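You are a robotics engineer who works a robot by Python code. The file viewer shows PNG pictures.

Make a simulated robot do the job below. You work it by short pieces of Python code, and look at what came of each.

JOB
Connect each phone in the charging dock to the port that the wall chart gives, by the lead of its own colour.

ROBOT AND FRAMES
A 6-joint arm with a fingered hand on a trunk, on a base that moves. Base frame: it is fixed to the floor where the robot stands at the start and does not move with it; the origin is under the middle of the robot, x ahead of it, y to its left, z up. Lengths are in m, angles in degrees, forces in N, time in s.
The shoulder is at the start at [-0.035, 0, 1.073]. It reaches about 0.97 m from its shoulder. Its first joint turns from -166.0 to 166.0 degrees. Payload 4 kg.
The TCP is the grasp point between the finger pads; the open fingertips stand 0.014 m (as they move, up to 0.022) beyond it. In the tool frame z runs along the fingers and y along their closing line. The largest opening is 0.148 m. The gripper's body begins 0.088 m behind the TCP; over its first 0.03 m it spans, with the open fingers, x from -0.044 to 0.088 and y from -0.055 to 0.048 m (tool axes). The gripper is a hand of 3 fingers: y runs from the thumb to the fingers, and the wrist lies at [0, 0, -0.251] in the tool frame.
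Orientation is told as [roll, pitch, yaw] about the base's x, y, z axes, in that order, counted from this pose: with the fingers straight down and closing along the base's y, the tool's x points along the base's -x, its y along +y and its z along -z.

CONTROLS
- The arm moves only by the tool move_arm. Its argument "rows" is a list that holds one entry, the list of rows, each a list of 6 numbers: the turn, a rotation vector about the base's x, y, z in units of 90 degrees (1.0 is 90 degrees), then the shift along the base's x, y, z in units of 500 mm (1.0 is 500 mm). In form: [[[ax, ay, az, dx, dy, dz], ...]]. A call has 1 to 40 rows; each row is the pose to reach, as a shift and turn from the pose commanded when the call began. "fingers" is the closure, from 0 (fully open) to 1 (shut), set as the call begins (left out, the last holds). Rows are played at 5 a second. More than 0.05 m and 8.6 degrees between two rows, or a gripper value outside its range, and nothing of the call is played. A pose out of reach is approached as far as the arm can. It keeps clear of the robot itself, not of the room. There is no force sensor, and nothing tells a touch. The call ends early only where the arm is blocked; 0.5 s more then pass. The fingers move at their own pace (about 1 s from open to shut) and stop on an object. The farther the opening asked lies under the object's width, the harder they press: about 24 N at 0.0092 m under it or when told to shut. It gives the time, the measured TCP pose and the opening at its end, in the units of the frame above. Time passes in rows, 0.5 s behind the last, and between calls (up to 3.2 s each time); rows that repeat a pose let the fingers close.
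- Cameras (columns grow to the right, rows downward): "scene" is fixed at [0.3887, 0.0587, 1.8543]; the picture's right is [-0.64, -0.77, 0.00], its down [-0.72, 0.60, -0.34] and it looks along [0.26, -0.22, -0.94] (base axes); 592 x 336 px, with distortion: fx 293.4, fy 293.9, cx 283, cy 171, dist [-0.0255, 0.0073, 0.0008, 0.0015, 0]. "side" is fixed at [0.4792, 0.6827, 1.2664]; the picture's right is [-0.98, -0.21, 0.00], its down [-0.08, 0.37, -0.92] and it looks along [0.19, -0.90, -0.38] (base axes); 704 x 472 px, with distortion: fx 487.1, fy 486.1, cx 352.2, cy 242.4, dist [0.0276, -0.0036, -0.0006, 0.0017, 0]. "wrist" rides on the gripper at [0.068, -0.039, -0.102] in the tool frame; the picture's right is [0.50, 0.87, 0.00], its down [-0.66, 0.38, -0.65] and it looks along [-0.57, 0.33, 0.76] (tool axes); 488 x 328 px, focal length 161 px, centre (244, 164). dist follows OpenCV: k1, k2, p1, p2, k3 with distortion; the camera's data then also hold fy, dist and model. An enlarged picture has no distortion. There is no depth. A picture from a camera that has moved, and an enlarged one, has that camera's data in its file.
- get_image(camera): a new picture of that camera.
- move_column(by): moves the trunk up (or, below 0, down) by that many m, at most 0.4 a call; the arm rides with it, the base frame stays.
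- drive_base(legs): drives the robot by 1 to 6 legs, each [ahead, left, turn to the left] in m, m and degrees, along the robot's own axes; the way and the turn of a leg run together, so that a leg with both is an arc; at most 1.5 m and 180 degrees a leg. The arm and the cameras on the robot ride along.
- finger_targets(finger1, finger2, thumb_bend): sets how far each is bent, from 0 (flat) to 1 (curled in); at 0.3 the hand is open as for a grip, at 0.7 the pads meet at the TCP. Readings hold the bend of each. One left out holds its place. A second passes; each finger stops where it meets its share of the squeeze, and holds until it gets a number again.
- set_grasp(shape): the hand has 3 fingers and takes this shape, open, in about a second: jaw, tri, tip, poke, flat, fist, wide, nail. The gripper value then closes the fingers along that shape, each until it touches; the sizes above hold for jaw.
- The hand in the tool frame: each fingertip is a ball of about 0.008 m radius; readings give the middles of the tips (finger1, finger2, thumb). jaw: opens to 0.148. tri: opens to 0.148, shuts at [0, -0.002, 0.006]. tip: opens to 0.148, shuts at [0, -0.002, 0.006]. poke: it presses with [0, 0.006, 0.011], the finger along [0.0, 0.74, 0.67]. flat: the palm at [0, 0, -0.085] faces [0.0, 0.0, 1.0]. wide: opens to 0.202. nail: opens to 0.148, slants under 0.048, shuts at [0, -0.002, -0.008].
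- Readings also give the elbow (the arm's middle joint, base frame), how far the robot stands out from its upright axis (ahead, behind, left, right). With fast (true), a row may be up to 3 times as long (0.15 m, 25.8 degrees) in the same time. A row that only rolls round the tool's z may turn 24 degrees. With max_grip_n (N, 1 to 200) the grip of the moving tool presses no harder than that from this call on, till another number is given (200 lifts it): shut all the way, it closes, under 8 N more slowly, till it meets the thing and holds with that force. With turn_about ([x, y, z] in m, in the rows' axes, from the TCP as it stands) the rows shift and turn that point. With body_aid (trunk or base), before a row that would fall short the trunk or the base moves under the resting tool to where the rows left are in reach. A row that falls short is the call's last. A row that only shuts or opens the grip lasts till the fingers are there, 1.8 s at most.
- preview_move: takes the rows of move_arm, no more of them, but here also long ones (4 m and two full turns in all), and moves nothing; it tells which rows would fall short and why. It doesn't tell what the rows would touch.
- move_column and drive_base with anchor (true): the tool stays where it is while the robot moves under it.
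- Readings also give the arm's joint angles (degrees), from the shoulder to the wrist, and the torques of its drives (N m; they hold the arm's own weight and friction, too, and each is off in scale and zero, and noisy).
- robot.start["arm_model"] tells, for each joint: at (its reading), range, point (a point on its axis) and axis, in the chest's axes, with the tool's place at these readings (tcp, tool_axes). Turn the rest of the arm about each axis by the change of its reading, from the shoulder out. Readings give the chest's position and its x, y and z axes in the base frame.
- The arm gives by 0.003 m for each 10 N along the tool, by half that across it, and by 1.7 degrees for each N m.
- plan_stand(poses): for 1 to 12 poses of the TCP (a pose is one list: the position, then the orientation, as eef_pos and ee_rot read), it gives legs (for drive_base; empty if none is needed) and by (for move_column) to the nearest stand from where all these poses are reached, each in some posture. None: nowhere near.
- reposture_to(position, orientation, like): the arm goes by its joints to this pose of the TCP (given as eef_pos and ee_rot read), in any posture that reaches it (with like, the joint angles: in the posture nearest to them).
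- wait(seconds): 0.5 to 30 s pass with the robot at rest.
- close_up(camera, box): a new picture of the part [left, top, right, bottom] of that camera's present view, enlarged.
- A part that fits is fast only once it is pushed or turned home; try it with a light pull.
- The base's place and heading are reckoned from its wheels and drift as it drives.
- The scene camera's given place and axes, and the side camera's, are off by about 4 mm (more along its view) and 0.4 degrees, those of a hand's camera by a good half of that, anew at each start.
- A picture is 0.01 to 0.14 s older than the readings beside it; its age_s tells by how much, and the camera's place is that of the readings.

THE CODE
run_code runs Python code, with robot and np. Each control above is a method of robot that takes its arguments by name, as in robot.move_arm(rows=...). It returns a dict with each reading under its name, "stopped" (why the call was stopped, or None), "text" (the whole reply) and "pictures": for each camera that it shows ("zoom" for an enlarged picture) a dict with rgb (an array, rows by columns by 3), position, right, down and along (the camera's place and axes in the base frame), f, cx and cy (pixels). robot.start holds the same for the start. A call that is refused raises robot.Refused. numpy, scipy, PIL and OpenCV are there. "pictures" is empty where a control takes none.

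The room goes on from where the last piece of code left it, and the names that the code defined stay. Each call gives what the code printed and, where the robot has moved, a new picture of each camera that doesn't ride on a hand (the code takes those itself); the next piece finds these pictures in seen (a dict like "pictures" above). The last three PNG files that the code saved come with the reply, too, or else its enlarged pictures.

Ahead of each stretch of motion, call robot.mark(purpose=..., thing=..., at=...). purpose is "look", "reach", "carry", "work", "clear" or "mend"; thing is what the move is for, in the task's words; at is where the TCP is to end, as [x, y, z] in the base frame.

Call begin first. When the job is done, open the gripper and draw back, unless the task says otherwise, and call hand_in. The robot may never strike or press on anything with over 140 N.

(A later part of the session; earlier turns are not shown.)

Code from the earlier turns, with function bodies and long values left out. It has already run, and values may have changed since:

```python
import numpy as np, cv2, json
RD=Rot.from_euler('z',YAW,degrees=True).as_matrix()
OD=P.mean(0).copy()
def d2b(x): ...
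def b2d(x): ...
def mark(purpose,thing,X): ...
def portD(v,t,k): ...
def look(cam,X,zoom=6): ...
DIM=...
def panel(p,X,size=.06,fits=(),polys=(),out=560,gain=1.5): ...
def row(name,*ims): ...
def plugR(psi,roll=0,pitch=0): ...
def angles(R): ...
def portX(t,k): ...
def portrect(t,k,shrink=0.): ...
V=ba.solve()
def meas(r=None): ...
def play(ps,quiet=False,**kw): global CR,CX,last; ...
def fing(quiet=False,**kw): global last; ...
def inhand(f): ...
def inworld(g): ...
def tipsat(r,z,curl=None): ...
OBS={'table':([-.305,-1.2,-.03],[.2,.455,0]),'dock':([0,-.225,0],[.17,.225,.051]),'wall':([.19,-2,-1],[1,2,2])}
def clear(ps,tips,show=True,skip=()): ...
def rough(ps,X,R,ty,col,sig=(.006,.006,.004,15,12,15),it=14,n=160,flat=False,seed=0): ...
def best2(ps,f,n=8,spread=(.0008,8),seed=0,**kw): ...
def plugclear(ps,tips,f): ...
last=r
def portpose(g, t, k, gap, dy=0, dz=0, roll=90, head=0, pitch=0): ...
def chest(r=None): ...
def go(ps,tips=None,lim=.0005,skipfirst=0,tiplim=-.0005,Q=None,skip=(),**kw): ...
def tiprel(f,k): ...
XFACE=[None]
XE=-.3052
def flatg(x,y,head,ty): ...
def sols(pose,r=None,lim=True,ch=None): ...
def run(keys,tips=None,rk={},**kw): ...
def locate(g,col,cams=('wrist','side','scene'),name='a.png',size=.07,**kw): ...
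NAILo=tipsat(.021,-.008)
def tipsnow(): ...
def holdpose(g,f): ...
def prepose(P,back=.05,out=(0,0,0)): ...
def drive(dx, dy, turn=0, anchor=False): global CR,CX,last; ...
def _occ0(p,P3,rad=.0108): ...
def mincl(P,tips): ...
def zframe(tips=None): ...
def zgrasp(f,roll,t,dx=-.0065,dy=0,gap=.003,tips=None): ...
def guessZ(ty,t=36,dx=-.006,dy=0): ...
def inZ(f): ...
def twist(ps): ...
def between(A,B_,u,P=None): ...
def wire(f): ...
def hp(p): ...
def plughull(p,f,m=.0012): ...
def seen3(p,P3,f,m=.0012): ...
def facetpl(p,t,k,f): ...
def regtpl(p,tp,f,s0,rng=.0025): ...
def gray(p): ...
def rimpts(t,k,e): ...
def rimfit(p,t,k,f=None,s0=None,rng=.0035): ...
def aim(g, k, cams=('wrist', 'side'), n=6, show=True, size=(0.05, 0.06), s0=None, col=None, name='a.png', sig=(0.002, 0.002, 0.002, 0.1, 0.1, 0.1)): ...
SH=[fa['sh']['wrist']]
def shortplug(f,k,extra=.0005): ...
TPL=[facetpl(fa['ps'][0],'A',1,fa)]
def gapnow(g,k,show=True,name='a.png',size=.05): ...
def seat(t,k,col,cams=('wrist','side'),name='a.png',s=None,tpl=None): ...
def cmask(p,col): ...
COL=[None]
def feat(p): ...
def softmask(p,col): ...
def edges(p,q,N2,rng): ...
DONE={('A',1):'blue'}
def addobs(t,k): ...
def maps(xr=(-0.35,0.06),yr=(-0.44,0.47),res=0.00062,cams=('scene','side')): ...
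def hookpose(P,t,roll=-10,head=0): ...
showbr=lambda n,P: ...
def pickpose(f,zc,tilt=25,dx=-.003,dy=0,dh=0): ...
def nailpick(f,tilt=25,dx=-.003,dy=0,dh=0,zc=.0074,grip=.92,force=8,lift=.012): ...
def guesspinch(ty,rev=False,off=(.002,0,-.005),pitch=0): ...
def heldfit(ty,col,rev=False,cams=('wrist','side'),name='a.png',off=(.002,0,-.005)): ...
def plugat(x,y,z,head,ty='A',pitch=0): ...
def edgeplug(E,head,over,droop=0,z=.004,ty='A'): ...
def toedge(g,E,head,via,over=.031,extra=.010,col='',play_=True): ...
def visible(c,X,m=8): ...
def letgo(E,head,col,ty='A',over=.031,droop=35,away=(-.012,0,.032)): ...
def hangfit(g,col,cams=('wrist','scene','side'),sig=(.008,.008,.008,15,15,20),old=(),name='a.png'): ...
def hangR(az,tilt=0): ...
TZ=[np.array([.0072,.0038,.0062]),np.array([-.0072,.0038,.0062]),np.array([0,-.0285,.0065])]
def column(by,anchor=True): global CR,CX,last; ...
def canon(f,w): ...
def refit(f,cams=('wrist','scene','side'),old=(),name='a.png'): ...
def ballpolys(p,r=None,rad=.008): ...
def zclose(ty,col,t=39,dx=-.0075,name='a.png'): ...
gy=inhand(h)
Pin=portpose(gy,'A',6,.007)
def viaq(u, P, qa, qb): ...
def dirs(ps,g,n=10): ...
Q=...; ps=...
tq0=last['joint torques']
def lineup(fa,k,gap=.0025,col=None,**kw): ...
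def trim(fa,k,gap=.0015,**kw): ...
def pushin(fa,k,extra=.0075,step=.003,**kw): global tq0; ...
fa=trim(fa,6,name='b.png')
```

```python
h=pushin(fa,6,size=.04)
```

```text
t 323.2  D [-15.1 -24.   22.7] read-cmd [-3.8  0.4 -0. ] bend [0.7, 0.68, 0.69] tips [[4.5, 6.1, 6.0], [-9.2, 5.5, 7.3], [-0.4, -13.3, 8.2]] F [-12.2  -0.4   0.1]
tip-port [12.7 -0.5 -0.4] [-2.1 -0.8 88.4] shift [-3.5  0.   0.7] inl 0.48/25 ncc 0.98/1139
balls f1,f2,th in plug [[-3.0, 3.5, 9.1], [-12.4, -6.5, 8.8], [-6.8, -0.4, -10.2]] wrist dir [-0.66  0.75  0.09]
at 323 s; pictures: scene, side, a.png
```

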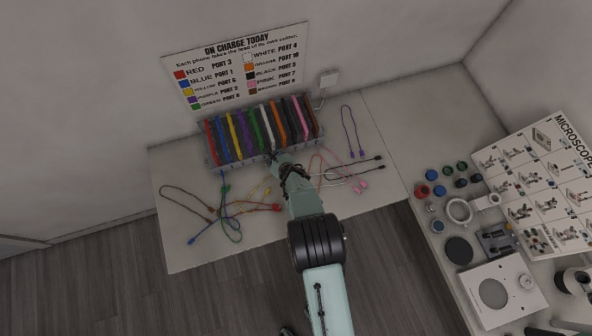

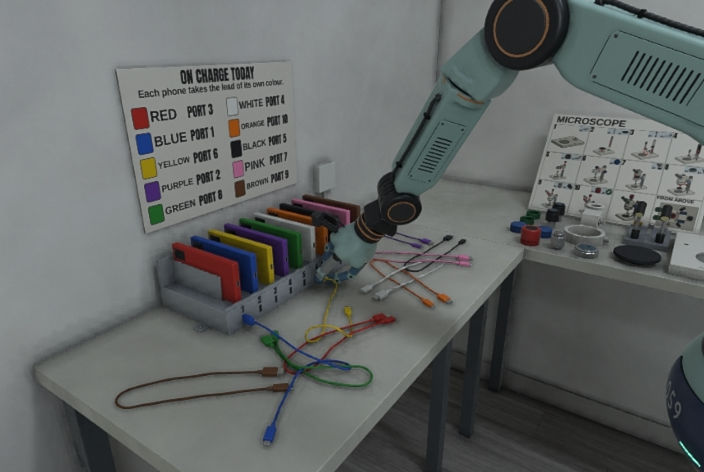

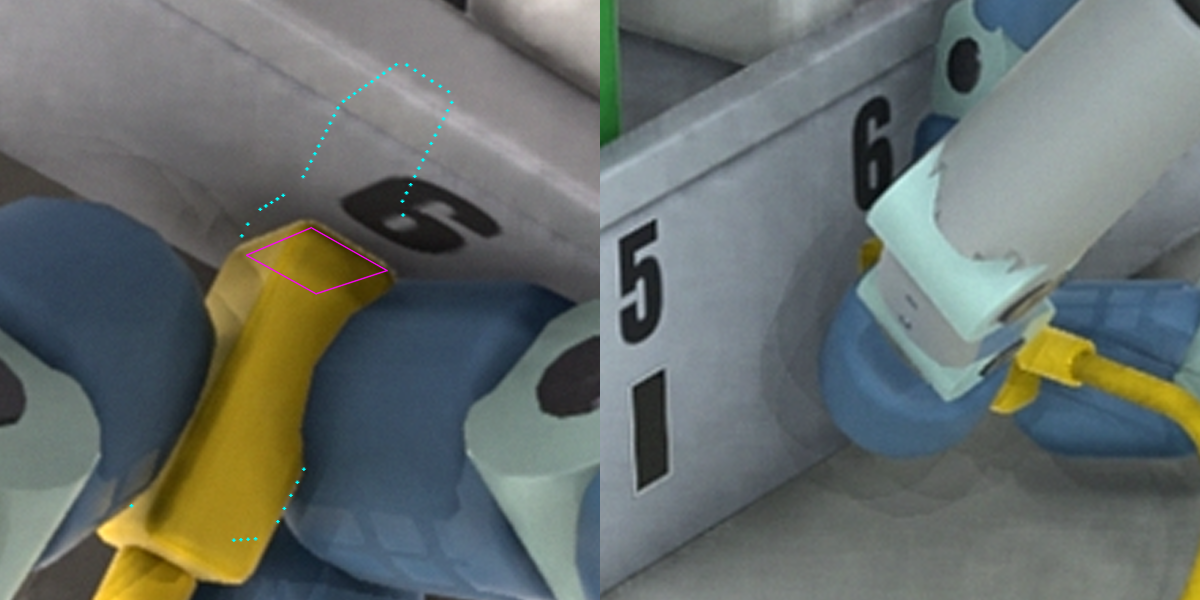

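```python
def gapnow(g,k,show=True,name='a.png',size=.04):
    f=inworld(g);t=f['ty'];Xv=portX(t,k)-RD[:,0]*.008;p=look('wrist',Xv,4.6)
    cap=lambda f:dict(f,X=f['X']-RD[:,0]*max(0,tiprel(f,k)[0]-f['d'][3]))
    s,sc_,nn=regtpl(p,TPL[0],shortplug(cap(dict(f,X=f['X']+SH[0])),k),SH[0],.006)
    p1=dict(p,position=p['position']+s);c=cap(dict(f,X=f['X']+s));c=rough([p1],c['X'],c['R'],t,COL[0],(.002,.0006,.0003,2,1,1));XFACE[0]=b2d(portX(t,k))[0]+.0015
    try: h=best2([p1],c,n=6,spread=(.0005,1.5),sig=(.001,.0003,.0007,.03,.03,.03))
    finally: XFACE[0]=None
    SH[0]=s
    print('tip-port',(tiprel(h,k)*1e3).round(1),'rough %.1f'%(tiprel(c,k)[0]*1e3),angles(h['R']).round(1),'shift',(s@RD*1e3).round(1),'inl %.2f/%d ncc %.2f/%d'%(h['inl'],h['n'],sc_,nn))
    if show: row(name,panel(p1,Xv,size,[h],[portrect(t,k)],out=500,gain=1.9),panel(look('side',Xv,6),Xv,.07,out=500,gain=1.9))
    h['g']=inhand(dict(h,X=h['X']-s));return h
def release(t,k,col,ease=.006,up=(-.022,-.003,.035),cams=('wrist','side')):
    X1,R0c=meas();mark('clear',f"{col} lead, {'large' if t=='A' else 'small'} plug",X1+RD@np.array(up))
    play([(X1+RD@np.array([-ease,-.0012,0]),R0c)],quiet=True);fing(finger1=.675,finger2=.665,thumb_bend=.63,quiet=True);X1,_=meas()
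    run([(X1+RD@np.array([-.004,-.0025,.003]),R0c),(X1+RD@np.array(up),R0c)],rk=dict(v=.012,blend=.15,show=False),lim=-.008,tiplim=-.008,skip=('table',),quiet=True)
    f=seat(t,k,col,cams=cams,s=fa['sh']['wrist'],tpl=TPL[0]);return f
fs=release('A',6,'yellow')
```

```text
dock:-2.2 f1L1@0 | dock:-1.7 f1L2@0 | ph6:9.1 f1L1@0 | ph6:9.6 f1L2@0
  shift [1.6 0.3 0.5] ncc 0.96/6667
seat A 6 depth 9.5 of 9.0 [0.1 0.4] [-1.   0.3 91.9] inl 0.83/106 [[-0.1, -0.0, -0.1]] rough [ 8.9 -0.4  0.2]
at 327 s; pictures: scene, side, a.png
```

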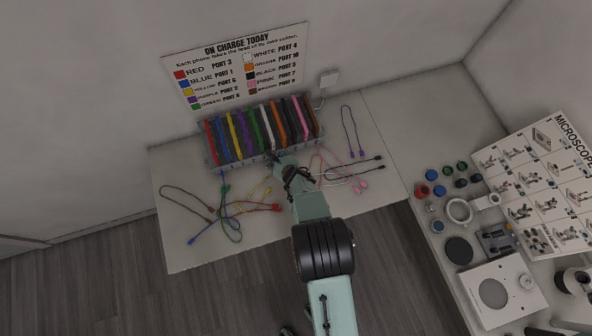

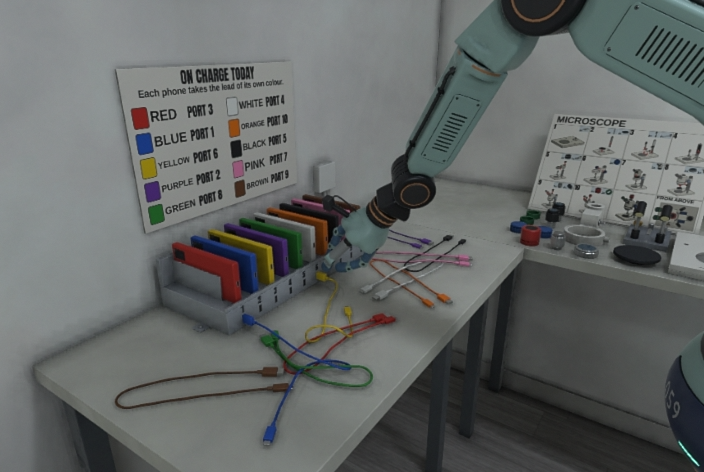

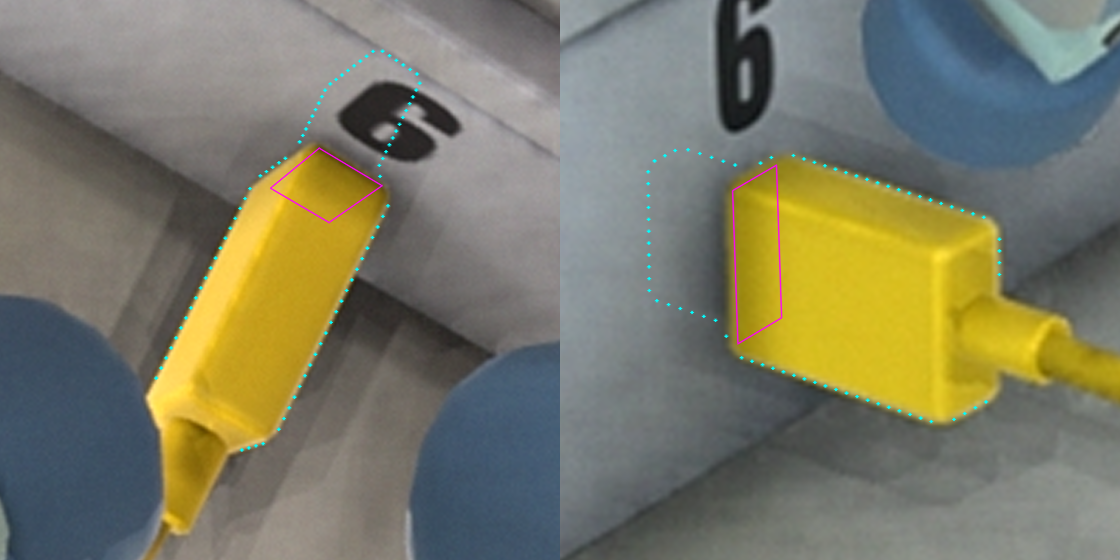

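```python
DONE[('A',6)]='yellow'; addobs('A',6)
import inspect
print(DONE)
names=['maps','locate','flatg','pickpose','nailpick','heldfit','toedge','letgo','hangfit','zgrasp','prepose','zclose','refit','portpose','aim','lineup','trim','pushin','release','addobs','run','route','between','viaq','twist','dirs','mincl','plugclear','drive','column','fing','view','look','shot','panel','row','edgeplug','canon','hangR','hookpose','facetpl','holdpose','guessZ','guesspinch','inZ','inpinch','plugat','cmask','flatfit','find','multi','best2','rough','trace','go','play','path','sols','clear','tipsat','handR','plugR','angles']
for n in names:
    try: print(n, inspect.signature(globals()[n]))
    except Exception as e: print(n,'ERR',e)
maps()
```

```text
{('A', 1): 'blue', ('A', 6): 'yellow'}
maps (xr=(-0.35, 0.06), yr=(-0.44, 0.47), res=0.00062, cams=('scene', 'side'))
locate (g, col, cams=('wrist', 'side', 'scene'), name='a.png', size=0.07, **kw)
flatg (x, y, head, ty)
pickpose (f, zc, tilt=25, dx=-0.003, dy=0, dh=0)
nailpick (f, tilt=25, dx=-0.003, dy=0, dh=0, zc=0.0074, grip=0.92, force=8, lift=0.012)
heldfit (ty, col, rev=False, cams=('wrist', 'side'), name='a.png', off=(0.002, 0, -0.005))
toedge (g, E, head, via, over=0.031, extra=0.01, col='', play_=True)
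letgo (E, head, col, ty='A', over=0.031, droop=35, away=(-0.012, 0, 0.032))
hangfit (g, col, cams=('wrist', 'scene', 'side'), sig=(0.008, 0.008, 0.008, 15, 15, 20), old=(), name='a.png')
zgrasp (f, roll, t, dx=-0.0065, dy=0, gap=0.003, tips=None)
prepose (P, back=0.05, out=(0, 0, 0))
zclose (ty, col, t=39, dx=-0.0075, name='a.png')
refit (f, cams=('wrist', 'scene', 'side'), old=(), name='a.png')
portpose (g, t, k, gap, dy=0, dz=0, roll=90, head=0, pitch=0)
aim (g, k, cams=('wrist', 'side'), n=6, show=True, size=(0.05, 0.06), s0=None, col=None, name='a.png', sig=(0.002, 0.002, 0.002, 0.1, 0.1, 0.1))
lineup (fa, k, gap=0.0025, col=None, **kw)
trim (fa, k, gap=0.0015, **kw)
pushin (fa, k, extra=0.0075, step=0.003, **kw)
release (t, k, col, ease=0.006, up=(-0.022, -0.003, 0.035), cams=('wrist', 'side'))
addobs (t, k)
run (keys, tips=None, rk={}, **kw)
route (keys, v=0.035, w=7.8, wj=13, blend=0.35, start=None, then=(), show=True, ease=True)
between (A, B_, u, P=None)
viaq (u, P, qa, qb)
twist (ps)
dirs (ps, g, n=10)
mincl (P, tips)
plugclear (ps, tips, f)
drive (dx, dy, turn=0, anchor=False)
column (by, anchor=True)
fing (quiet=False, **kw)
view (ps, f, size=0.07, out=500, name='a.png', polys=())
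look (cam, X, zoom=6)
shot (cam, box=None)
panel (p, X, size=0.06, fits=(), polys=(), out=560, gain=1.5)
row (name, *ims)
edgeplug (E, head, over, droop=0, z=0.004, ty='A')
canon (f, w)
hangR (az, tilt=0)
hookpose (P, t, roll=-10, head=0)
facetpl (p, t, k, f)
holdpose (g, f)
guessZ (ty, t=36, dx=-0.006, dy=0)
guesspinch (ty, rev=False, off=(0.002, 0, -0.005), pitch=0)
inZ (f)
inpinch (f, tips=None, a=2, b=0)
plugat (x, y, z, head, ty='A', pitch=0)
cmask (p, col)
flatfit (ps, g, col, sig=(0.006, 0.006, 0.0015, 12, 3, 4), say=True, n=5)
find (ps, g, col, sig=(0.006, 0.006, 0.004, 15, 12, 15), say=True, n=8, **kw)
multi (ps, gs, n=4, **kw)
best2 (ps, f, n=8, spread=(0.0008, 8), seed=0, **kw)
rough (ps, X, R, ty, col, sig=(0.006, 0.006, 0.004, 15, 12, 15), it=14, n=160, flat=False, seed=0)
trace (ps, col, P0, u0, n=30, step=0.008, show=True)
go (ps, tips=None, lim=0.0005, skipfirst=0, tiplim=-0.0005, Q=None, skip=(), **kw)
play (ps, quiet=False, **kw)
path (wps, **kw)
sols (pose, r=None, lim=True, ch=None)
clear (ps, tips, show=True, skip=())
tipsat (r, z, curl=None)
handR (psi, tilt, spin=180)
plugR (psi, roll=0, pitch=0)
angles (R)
at 327 s; pictures: a.png, b.png
```

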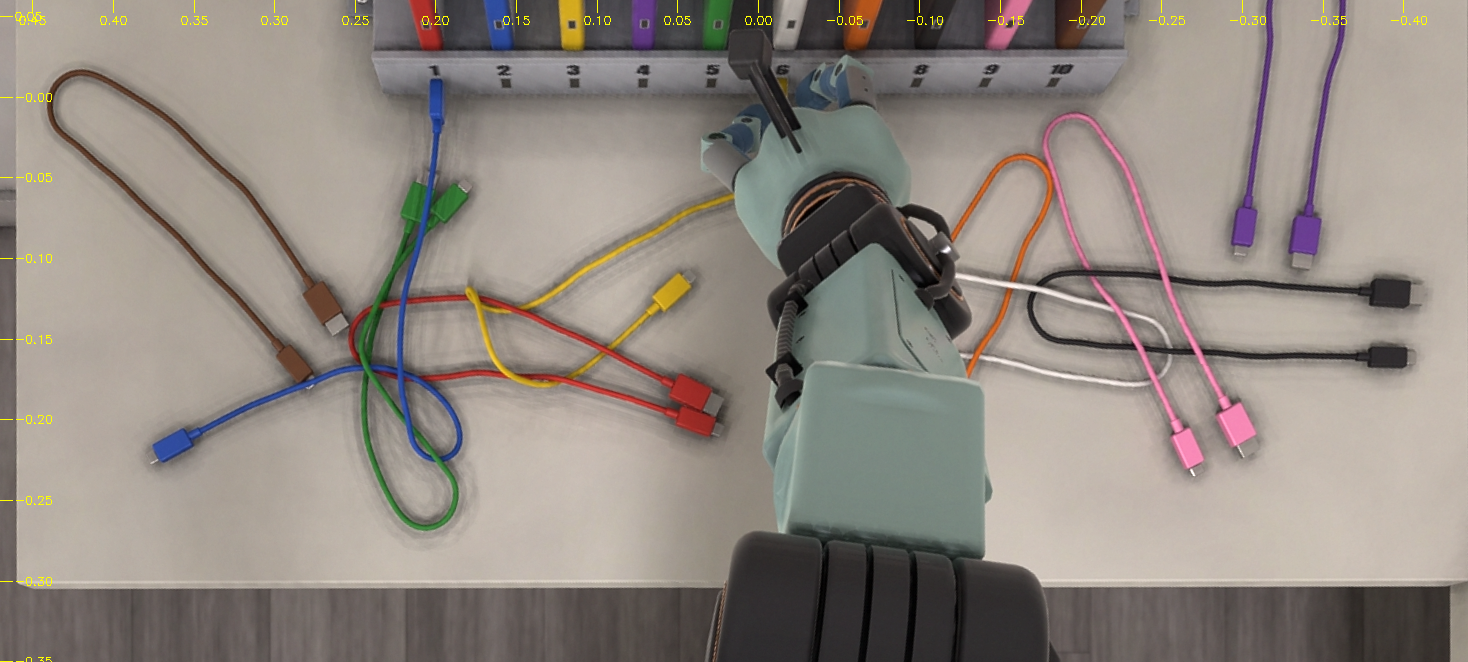

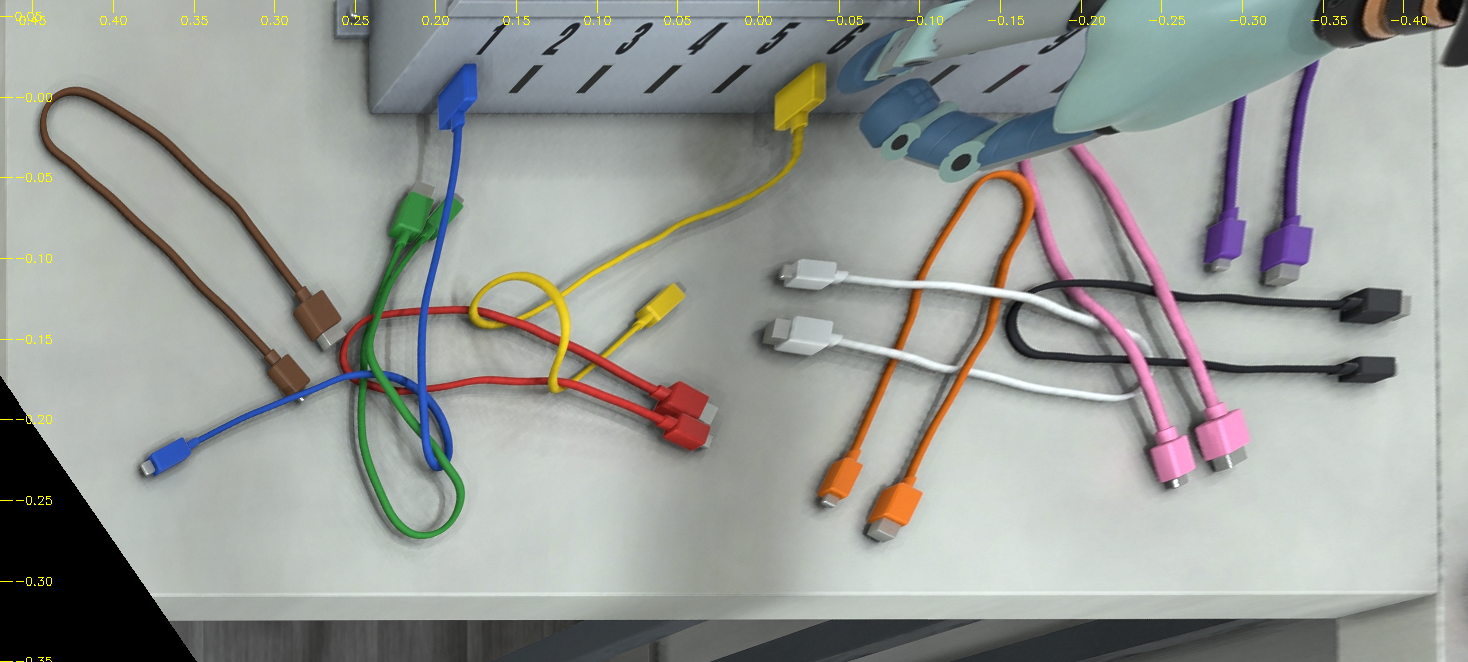

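```python
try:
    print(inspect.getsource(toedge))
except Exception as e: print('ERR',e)
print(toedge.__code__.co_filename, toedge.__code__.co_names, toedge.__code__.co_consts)
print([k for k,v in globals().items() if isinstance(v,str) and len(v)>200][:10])
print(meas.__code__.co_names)
row('a.png',np.zeros((10,10,3),np.uint8))
```

```text
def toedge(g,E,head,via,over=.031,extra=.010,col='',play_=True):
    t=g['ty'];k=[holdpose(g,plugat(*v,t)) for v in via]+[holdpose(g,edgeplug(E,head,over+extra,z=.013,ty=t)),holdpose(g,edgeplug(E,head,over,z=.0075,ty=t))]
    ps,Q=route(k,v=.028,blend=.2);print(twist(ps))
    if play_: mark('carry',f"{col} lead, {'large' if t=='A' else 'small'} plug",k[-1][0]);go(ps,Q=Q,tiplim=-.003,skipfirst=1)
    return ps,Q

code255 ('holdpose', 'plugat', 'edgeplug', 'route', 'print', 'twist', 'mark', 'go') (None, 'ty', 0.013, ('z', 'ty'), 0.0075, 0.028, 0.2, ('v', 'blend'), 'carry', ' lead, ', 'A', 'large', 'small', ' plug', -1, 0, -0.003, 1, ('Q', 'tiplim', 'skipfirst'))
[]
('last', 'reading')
at 327 s; pictures: a.png
```

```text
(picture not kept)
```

```python
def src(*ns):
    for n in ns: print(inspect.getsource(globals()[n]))
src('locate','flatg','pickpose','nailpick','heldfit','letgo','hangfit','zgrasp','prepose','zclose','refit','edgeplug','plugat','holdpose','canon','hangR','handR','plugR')
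```

```text
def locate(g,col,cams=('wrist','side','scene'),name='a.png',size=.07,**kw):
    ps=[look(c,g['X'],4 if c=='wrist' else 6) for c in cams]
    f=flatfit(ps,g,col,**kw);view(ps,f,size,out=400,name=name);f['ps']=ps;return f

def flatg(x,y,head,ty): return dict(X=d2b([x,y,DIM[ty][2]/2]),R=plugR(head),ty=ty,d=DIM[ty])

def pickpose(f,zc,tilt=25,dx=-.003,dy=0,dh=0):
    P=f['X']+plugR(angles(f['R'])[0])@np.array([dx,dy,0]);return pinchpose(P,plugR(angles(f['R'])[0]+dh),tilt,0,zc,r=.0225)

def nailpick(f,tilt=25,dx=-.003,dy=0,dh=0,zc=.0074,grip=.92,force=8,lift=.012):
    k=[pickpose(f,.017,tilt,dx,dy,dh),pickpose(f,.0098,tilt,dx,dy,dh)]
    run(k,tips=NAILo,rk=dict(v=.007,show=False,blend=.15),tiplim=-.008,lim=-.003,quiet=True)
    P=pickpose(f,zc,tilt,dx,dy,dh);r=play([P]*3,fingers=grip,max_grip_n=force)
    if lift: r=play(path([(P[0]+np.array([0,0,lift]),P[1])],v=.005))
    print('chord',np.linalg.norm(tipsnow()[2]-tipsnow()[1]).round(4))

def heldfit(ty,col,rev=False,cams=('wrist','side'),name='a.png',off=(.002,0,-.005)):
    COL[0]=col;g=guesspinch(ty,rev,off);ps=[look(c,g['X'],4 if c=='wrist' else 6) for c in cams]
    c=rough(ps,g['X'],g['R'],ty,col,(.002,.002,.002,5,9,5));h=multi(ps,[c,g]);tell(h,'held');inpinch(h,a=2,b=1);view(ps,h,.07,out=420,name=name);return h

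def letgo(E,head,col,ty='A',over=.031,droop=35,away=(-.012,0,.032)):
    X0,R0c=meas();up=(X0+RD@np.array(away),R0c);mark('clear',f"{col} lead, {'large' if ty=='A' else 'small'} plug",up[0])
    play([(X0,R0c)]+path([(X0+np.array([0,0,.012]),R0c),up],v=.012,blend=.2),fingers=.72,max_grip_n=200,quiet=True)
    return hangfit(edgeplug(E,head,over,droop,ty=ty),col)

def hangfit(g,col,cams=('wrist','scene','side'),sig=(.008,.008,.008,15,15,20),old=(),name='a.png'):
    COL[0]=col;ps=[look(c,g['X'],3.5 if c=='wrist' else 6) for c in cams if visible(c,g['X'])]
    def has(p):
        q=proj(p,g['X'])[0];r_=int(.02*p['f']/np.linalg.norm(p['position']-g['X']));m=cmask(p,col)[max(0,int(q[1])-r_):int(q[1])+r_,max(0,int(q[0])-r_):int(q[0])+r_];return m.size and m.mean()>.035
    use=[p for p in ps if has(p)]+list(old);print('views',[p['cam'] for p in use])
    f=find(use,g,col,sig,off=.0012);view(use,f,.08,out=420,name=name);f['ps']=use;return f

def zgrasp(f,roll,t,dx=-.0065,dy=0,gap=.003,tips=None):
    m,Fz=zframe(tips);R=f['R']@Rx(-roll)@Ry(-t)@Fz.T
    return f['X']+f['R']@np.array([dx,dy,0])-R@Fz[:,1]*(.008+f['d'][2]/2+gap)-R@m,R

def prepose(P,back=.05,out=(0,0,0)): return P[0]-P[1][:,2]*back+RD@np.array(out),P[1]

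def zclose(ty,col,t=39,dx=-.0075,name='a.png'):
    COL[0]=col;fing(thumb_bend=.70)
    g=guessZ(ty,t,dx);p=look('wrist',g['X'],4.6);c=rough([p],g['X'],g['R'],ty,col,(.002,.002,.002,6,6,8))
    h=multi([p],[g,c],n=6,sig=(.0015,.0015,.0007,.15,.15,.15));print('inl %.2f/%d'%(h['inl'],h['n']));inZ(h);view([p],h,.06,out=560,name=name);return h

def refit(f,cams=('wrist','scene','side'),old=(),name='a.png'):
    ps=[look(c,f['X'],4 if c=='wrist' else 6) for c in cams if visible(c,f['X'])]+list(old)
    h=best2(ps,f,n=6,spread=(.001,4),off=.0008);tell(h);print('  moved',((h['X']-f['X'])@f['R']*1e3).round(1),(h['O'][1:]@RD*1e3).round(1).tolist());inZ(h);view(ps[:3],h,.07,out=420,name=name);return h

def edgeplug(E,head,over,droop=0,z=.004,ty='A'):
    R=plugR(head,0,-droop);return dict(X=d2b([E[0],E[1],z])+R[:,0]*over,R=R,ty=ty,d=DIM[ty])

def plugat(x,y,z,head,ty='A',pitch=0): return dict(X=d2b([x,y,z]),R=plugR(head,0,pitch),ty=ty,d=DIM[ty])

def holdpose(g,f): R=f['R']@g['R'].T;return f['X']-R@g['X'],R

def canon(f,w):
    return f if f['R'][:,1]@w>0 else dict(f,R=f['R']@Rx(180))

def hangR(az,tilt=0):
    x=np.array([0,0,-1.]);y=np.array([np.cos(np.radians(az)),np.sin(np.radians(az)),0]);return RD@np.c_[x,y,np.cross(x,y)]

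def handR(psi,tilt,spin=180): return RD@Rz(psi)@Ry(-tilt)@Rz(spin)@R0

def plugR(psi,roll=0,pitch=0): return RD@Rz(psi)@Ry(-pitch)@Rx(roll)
at 327 s; pictures: none, as the robot has not moved
```

```python
g=fa['g'];print(g['X'],g['R'].round(2))
Tcl=[np.array([0.0072,0.0038,0.0062]),np.array([-0.0072,0.0038,0.0062]),np.array([0,-0.016,0.0065])]
sv=dict(OBS)
for k in (4,):
    for kk in (2,3,5,6): addobs('A',kk)
    P=portpose(g,'A',k,-.009);b=clear([P],Tcl)
    X1,R1=P;rel=[(X1+RD@np.array(d),R1) for d in ([-.006,-.0012,0],[-.01,-.0037,.003],[-.028,-.0042,.035])];clear(rel,tipsnow())
OBS.clear();OBS.update(sv);print(tipsnow())
row('a.png',panel(look('scene',d2b([-.15,-.15,0]),4),d2b([-.15,-.15,0]),.25,out=900,gain=1))
row('b.png',panel(look('side',d2b([-.15,-.15,0]),5),d2b([-.15,-.15,0]),.2,out=900,gain=1))
```

```text
[ 0.0043 -0.0019  0.01  ] [[ 0.75  0.66 -0.03]
 [ 0.06 -0.02  1.  ]
 [ 0.66 -0.75 -0.06]]
table:2.9 f2L1@0 | table:3.4 f2L2@0 | dock:-1.4 f1L1@0 | dock:-0.9 f1L2@0 | ph4:7.4 f1L1@0 | ph4:7.9 f1L2@0 | plA3:-0.5 f3L1@0 | plA3:-0.0 f3L2@0 | plA5:14.1 f2L1@0 | plA5:14.6 f2L2@0
table:-0.0 f2L1@0 | table:0.1 nail2@0 | dock:2.0 f1L1@0 | dock:2.5 f1L2@0 | ph4:11.9 f1L1@0 | ph4:12.4 f1L2@0 | plA3:-2.0 f3L1@0 | plA3:-1.5 f3L2@0 | plA5:16.8 f2L1@0 | plA5:15.8 f1L2@1
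[array([0.0113, 0.0076, 0.0053]), array([-0.0132,  0.0065,  0.0061]), array([ 0.0004, -0.021 ,  0.0058])]
at 327 s; pictures: a.png, b.png
```

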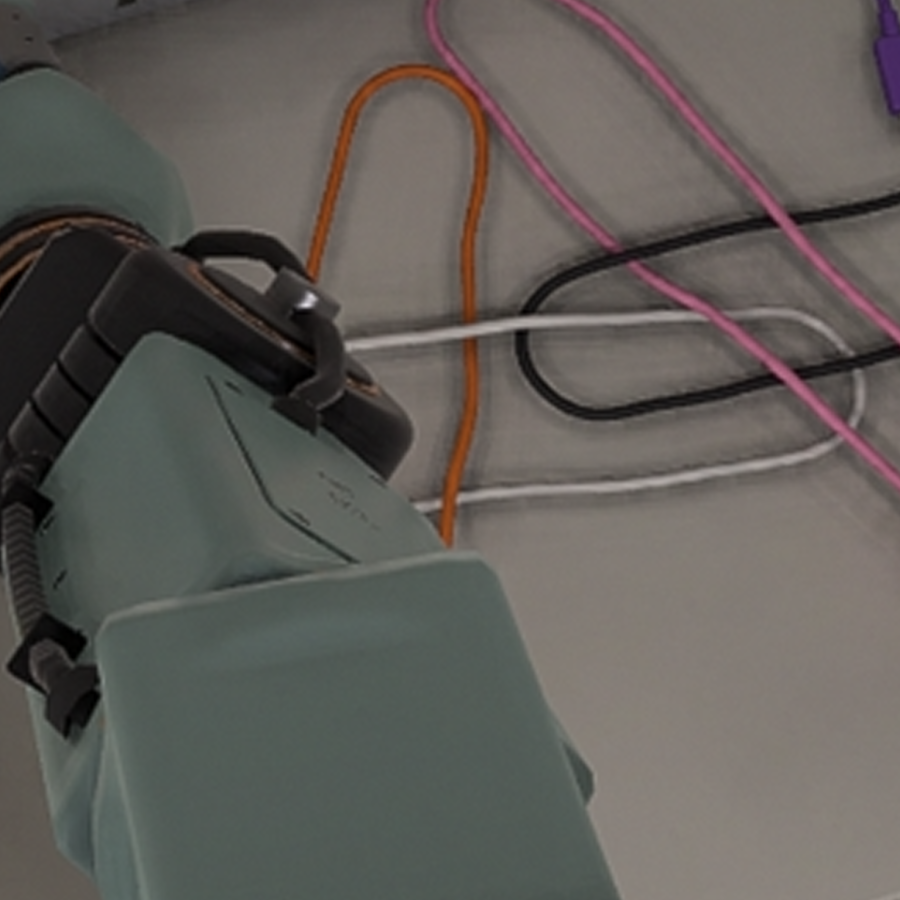

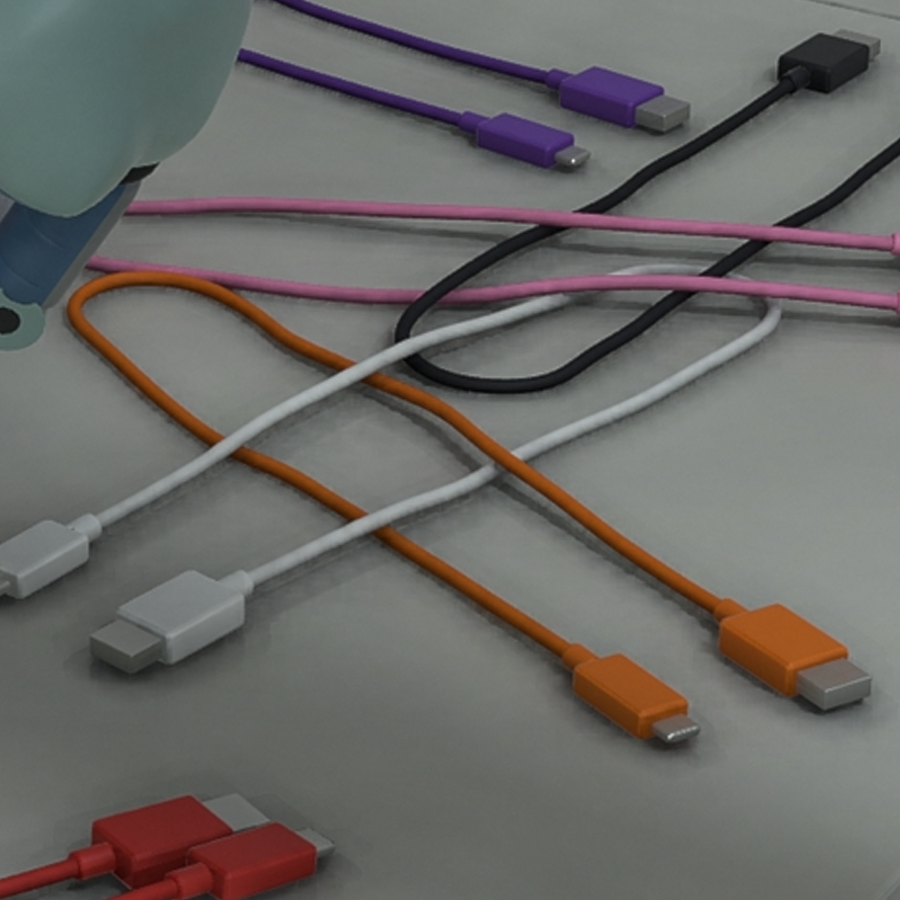

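```python
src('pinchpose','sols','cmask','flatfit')
gZ=dict(fa['g'])
COL[0]='orange';f=locate(flatg(-.25,-.095,154,'A'),'orange',cams=('side',))
def S(P): return [q.round().astype(int).tolist() for q in sols(P)]
print('pick',S(pickpose(f,.024)),'rev',S(pickpose(f,.024,dx=.0015,dh=180)))
e=edgeplug((XE,-.07),135,.031,35);
for w in (1,-1):
    ee=canon(e,w*np.array([-1,-1,0]));print('Z',S(zgrasp(ee,80,39,dx=-.0075,gap=.004,tips=TZ)))
print('port',S(portpose(gZ,'A',10,.007)))
```

```text
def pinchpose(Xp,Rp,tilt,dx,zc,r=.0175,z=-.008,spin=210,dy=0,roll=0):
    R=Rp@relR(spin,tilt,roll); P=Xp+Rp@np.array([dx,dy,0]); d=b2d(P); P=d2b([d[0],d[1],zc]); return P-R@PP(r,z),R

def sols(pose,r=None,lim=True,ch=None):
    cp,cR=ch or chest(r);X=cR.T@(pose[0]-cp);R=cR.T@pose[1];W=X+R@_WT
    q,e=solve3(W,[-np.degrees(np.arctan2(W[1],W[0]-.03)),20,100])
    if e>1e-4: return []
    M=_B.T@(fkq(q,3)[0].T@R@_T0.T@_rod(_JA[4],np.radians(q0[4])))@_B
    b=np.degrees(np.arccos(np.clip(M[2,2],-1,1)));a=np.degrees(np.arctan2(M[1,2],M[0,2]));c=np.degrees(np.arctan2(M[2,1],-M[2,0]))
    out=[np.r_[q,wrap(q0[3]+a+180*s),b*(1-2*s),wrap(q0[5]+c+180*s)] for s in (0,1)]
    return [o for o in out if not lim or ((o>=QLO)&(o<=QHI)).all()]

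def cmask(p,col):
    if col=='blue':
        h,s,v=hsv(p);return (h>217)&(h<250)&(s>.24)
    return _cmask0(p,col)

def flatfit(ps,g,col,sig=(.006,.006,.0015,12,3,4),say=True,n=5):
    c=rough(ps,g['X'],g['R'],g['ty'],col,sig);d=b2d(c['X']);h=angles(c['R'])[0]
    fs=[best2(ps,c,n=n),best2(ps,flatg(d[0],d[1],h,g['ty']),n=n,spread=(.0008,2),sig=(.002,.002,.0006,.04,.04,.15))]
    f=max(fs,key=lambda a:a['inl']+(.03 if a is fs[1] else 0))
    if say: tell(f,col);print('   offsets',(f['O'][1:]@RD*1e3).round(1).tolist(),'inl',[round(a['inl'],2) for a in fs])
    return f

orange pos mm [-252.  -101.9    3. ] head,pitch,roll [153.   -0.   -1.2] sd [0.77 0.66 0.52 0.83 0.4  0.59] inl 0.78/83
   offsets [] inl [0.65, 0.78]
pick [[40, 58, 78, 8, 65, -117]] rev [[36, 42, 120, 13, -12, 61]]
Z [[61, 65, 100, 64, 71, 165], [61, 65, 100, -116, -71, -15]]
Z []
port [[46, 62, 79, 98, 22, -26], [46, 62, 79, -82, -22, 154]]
at 327 s; pictures: a.png
```

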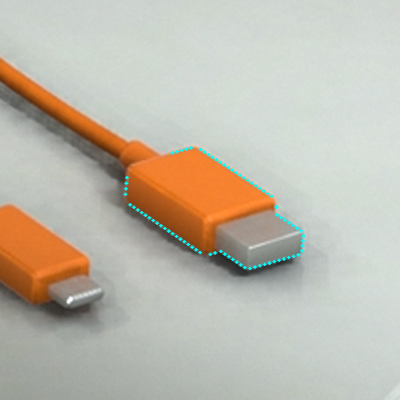

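```python
def addobs(t,k):
    c=portD(V,t,k);d=DIM[t];OBS[f'pl{t}{k}']=([c[0]-d[0],c[1]-d[2]/2,c[2]-d[1]/2],[c[0],c[1]+d[2]/2,c[2]+d[1]/2])
    OBS[f'co{t}{k}']=([c[0]-d[0]-.035,c[1]-.003,c[2]-.004],[c[0]-d[0],c[1]+.003,c[2]+.003])
addobs('A',1);addobs('A',6)
sv=dict(OBS)
for kk in (3,5): addobs('A',kk)
P=portpose(gZ,'A',4,-.009);b=clear([P],Tcl)
X1,R1=P;rel=[(X1+RD@np.array(d),R1) for d in ([-.006,-.0012,0],[-.01,-.0037,.003],[-.028,-.0042,.035])];clear(rel,tipsnow())
OBS.clear();OBS.update(sv)
cp,cR=chest()
def S(P,dx=0,dy=0): return [q.round().astype(int).tolist() for q in sols(P,ch=(cp+RD@np.array([dx,dy,0]),cR))]
ee=canon(e,np.array([-1,-1,0]));ZG=zgrasp(ee,80,39,dx=-.0075,gap=.004,tips=TZ)
for d in [(0,0),(0,-.15),(.05,-.15),(.05,-.25),(.1,-.2)]:
    print(d,'pick',S(pickpose(f,.024),*d),'Z',S(ZG,*d)[:2],'port',S(portpose(gZ,'A',10,.007),*d))
    for nm,(x,y,h_) in dict(pink=(-.207,-.30,-157),black=(-.125,-.40,-92),purple=(-.088,-.349,175)).items():
        ff=flatg(x,y,h_,'A');print('     ',nm,S(pickpose(ff,.024),*d),S(pickpose(ff,.024,dh=180),*d))
print(last['text'][:1500])
```

```text
table:2.9 f2L1@0 | table:3.4 f2L2@0 | dock:-1.4 f1L1@0 | dock:-0.9 f1L2@0 | ph4:7.4 f1L1@0 | ph4:7.9 f1L2@0 | plA3:0.7 f3L1@0 | plA3:1.2 f3L2@0 | coA3:2.6 f3L1@0 | coA3:3.1 f3L2@0 | plA5:18.0 f1L1@0 | plA5:18.5 f1L2@0 | coA5:10.6 f2L1@0 | coA5:13.4 f2L2@0
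table:-0.0 f2L1@0 | table:0.1 nail2@0 | dock:2.0 f1L1@0 | dock:2.5 f1L2@0 | ph4:11.9 f1L1@0 | ph4:12.4 f1L2@0 | plA3:3.8 f3L1@0 | plA3:4.2 f3L2@0 | coA3:1.0 f3L1@0 | coA3:1.5 f3L2@0 | plA5:17.6 f1L1@0 | plA5:15.8 f1L2@1 | coA5:5.0 f2L1@1 | coA5:6.5 f2L2@1
(0, 0) pick [[40, 58, 78, 8, 65, -117]] Z [[61, 65, 100, 64, 71, 165], [61, 65, 100, -116, -71, -15]] port [[46, 62, 79, 98, 22, -26], [46, 62, 79, -82, -22, 154]]
      pink [[48, 73, 44, -15, 76, -164]] [[61, 58, 82, 51, 36, -43], [61, 58, 82, -129, -36, 137]]
      black [[51, 79, 32, -21, 56, 134], [51, 79, 32, 159, -56, -46]] []
      purple [] [[56, 71, 50, 28, 36, 12]]
(0, -0.15) pick [[26, 54, 86, 14, 59, -107]] Z [[44, 61, 115, 84, 65, 154], [44, 61, 115, -96, -65, -26]] port [[32, 56, 91, 136, 18, -54], [32, 56, 91, -44, -18, 126]]
      pink [[36, 62, 66, -12, 67, -150]] [[48, 49, 102, 73, 24, -56], [48, 49, 102, -107, -24, 124]]
      black [[39, 64, 63, -29, 45, 155], [39, 64, 63, 151, -45, -25]] []
      purple [] [[44, 59, 76, 34, 20, 14], [44, 59, 76, -146, -20, -166]]
(0.05, -0.15) pick [[26, 49, 98, 15, 52, -109]] Z [[47, 61, 123, 85, 65, 146], [47, 61, 123, -95, -65, -34]] port [[33, 52, 102, 147, 24, -66], [33, 52, 102, -33, -24, 114]]
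      pink [[37, 56, 81, -14, 59, -149]] [[51, 46, 112, 85, 24, -72], [51, 46, 112, -95, -24, 108]]
      black [[41, 58, 78, -34, 37, 161], [41, 58, 78, 146, -37, -19]] [[56, 71, 51, 27, 72, -75], [56, 71, 51, -153, -72, 105]]
      purple [] [[46, 54, 88, 52, 15, -6]]
(0.05, -0.25) pick [[15, 49, 97, 20, 51, -102]] Z [[31, 61, 128, 103, 67, 141], [31, 61, 128, -77, -67, -39]] port [[21, 51, 104, -12, -23, 101]]
      pink [[27, 54, 86, -11, 58, -141]] [[39, 43, 120, 109, 20, -86], [39, 43, 120, -71, -20, 94]]
      black [[31, 54, 85, 143, -38, -7]] [[48, 62, 70, 32, 60, -75], [48, 62, 70, -148, -60, 105]]
      purple [[34, 79, 29, 0, 92, -127]] [[36, 50, 97, 62, 8, -9]]
(0.1, -0.2) pick [[20, 45, 109, 20, 45, -108]] Z [[42, 63, 133, 95, 65, 134], [42, 63, 133, -85, -65, -46]] port [[28, 49, 114, -18, -30, 102]]
      pink [[33, 50, 96, -14, 50, -144]] [[48, 42, 125, 108, 24, -95], [48, 42, 125, -72, -24, 85]]
      black [[37, 51, 95, 137, -31, -6]] [[55, 60, 76, 31, 59, -81], [55, 60, 76, -149, -59, 99]]
      purple [[39, 69, 52, -1, 79, -132]] [[43, 48, 104, 92, 10, -45], [43, 48, 104, -88, -10, 135]]
t: 326.5
eef_pos: [0.6994, -0.1987, 0.8578]
ee_rot: [-2.1, 40.6, 158.7]
opening: 0.0158
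shape: fingers
bend: [0.67, 0.66, 0.62]
fingertips: [[0.0113, 0.0076, 0.0053], [-0.0132, 0.0065, 0.0061], [0.0004, -0.021, 0.0058]]
joint angles: [30.5, 50.8, 0.0, 93.6, -47.0, -14.4, 130.9]
joint torques: [0.92, -23.06, -0.57, -5.46, 0.05, -0.48, 0.09]
elbow: [0.375, -0.028, 1.3267]
joints allow a turn about the tool's z of: [40.0, -300.0]
trunk travel left (down, up): [-0.297, 0.02]
robot x, y, heading: [0.1002, 0.1325, -0.3]
stands out: [0.626, 0.26, 0.362, 0.367]
chest position: [0.0538, 0.1336, 1.1523]
chest axes: [[0.9945, -0.0063, -0.1045], [0.0064, 1.0, 0.0], [0.1044, -0.0007, 0.9945]]
at 327 s; pictures: none, as the robot has not moved
```

```python
from PIL import Image
a=robot.get_image(camera='scene')['pictures']['scene']['rgb'];b=robot.get_image(camera='side')['pictures']['side']['rgb']
Image.fromarray(a).resize((1480,840),Image.BICUBIC).save('a.png');Image.fromarray(b).resize((1408,944),Image.BICUBIC).save('b.png')
print(OD,RD.round(3),b2d(np.array([0.1002,0.1325,0])))
```

```text
[ 0.7481 -0.1871  0.7997] [[ 0.924  0.382  0.   ]
 [-0.382  0.924 -0.   ]
 [-0.     0.     1.   ]] [-0.7209  0.0475 -0.7997]
at 327 s; pictures: a.png, b.png
```

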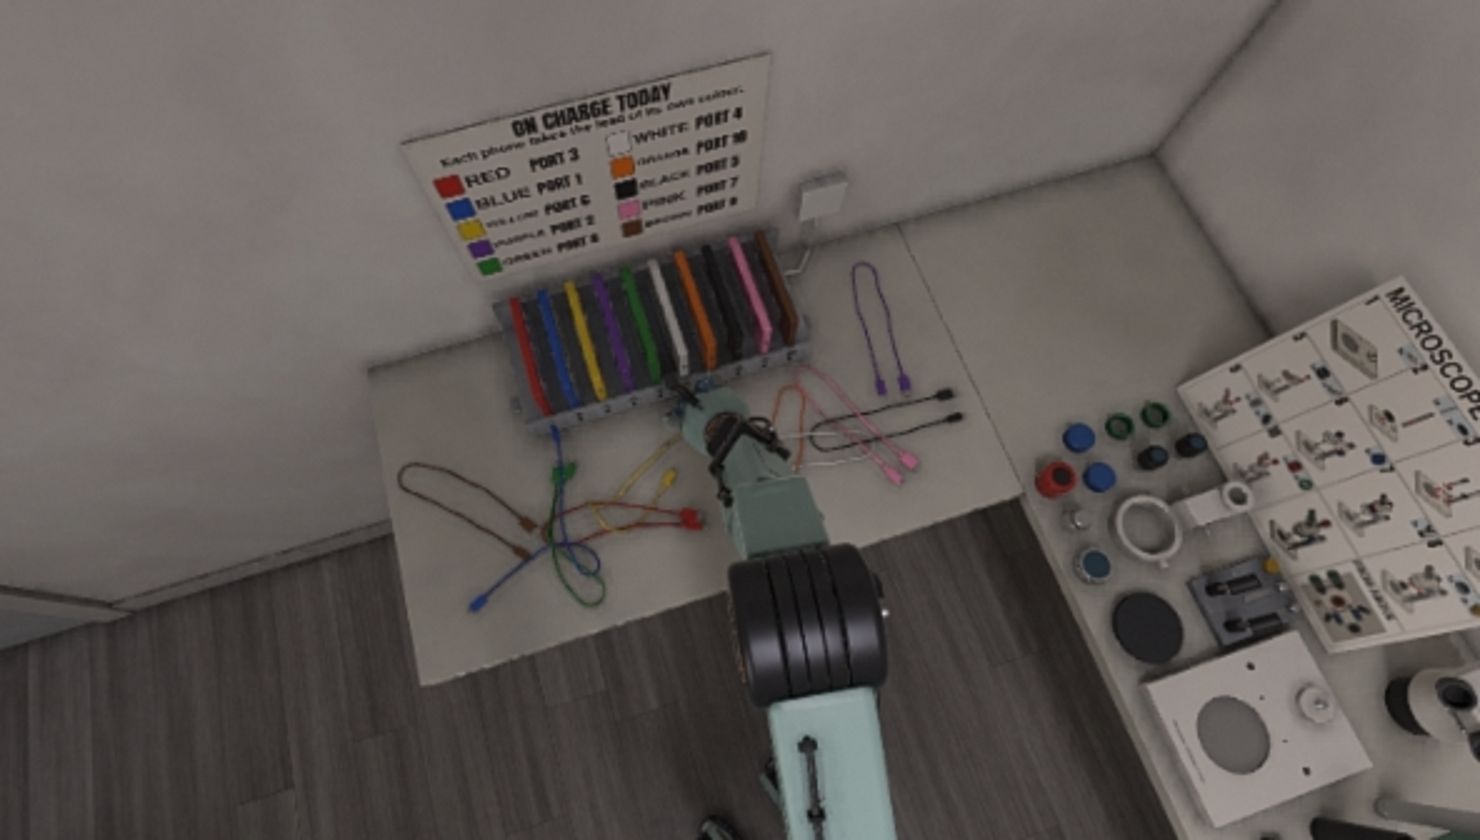

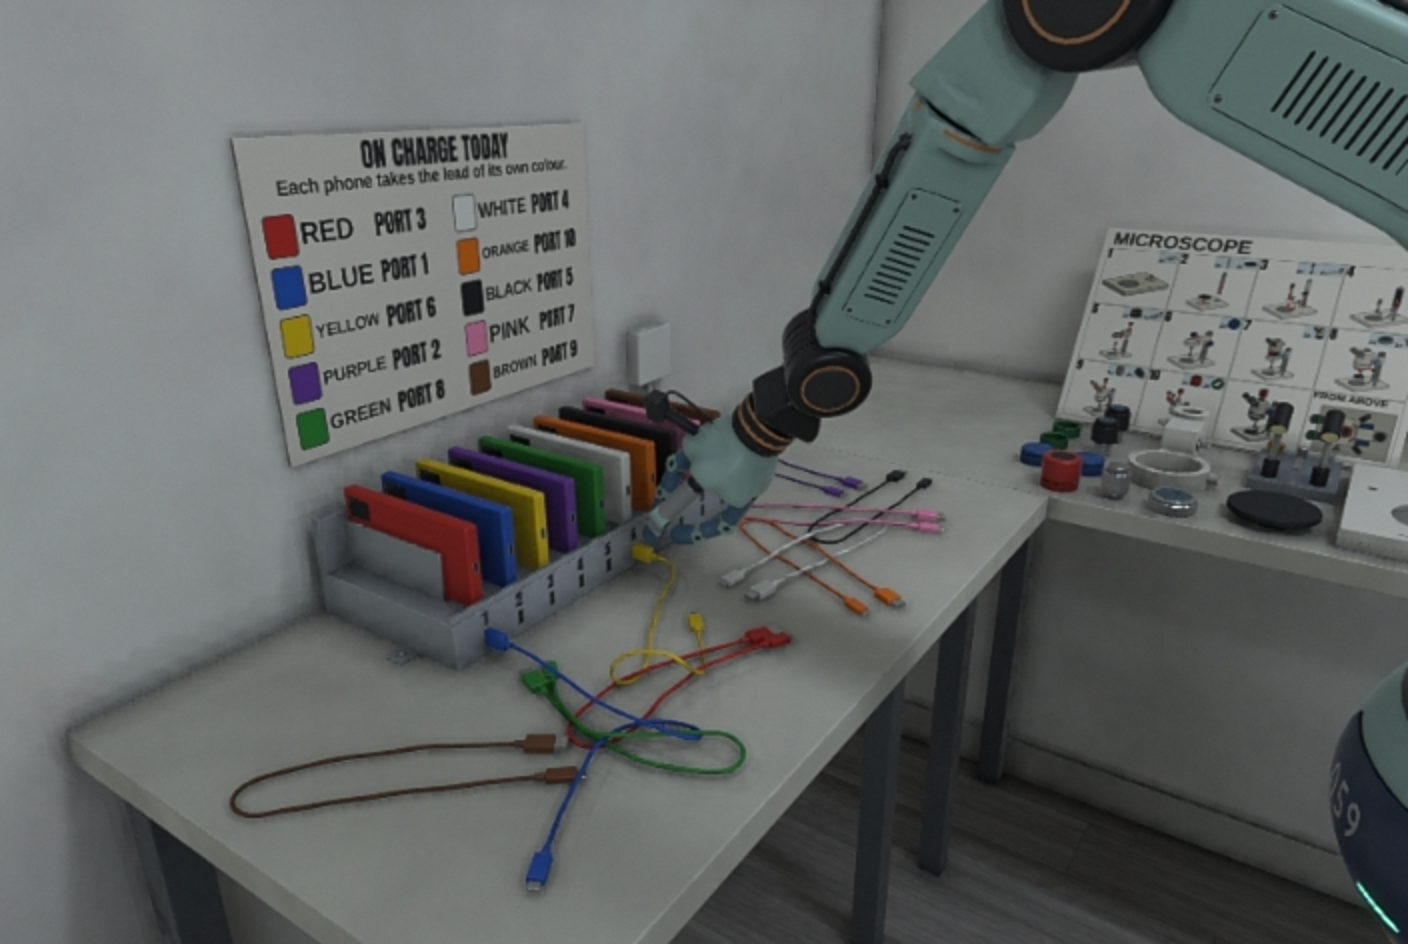

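```python
fc=locate(flatg(-.235,-.068,154,'C'),'orange',cams=('side',),name='b.png')
print(((fc['X']-f['X'])@f['R']*1e3).round(1))
for tilt in (20,25):
  for dx,dh in ((-.003,0),(.0015,180)):
    ks=[pickpose(f,z,tilt,dx,0,dh) for z in (.024,.017,.0098,.0074)]
    print(tilt,dh,S(ks[-1]),[plugclear([k],NAILo,fc) for k in ks[1:]],[round(mincl(k,NAILo)[0],4) for k in ks[2:]])
```

```text
orange pos mm [-234.3  -68.5    2.3] head,pitch,roll [152.8   0.4  -0.2] sd [0.79 0.61 0.53 1.08 0.56 0.71] inl 0.90/67
   offsets [] inl [0.83, 0.9]
[ -0.7 -37.8  -1.5]
20 0 [[39, 57, 83, 8, 56, -117]] [(np.float64(0.0066), 'f2L2', 0), (np.float64(-0.0005), 'f2L2', 0), (np.float64(-0.0028), 'f2L2', 0)] [np.float64(-0.0009), np.float64(-0.0033)]
20 180 [[36, 45, 116, 13, -5, 61]] [(np.float64(0.0066), 'f3L2', 0), (np.float64(-0.0006), 'f3L2', 0), (np.float64(-0.0029), 'f3L2', 0)] [np.float64(-0.0009), np.float64(-0.0033)]
25 0 [[40, 60, 77, 8, 64, -117]] [(np.float64(0.006), 'f2L2', 0), (np.float64(-0.0012), 'f2L2', 0), (np.float64(-0.0036), 'f2L2', 0)] [np.float64(-0.0006), np.float64(-0.003)]
25 180 [[35, 45, 119, 11, -13, 63]] [(np.float64(0.0058), 'f3L2', 0), (np.float64(-0.0013), 'f3L2', 0), (np.float64(-0.0037), 'f3L2', 0)] [np.float64(-0.0006), np.float64(-0.003)]
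at 327 s; pictures: b.png
```

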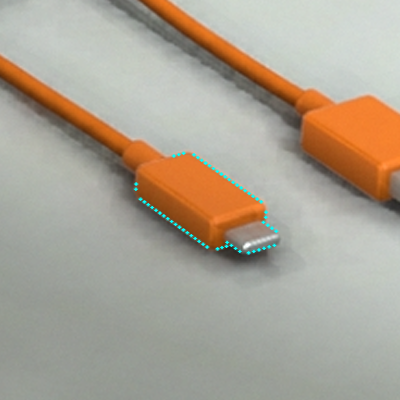

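```python
def up(P,dz): return (P[0]+np.array([0,0,dz]),P[1])
def nm(col,ty): return f"{col} lead, {'large' if ty=='A' else 'small'} plug"
KW=dict(tilt=20,dx=.0015,dh=180)
hv=pickpose(f,.024,**KW);mark('reach',nm('orange','A'),pickpose(f,.0074,**KW)[0])
run([up(hv,.02),hv],tips=tipsat(.025,0),fingers=.81,max_grip_n=200,skipfirst=1)
f=locate(f,'orange',cams=('wrist','side'))
```

```text
rows 12 keys [[-46, -15, 129], [42, -2, 31], [18, -3, 55]] later []
table:15.1 f3L1@10 | table:3.7 nail3@10 | coA6:22.1 nail3@0
t 329.2  D [-241.5 -107.2   20.3] read-cmd [1.8 0.5 1.6] bend [0.67, 0.67, 0.56] tips [[19.0, 11.4, -8.3], [-19.1, 11.3, -8.2], [0.0, -21.3, -9.2]] F [-1.7  1.6 11. ]
orange pos mm [-253.3 -101.     4.1] head,pitch,roll [153.6  -0.6  -1.3] sd [0.16 0.29 0.46 0.73 0.61 0.46] inl 0.77/153
   offsets [[0.9, 0.5, -0.3]] inl [0.76, 0.77]
at 329 s; pictures: scene, side, a.png
```

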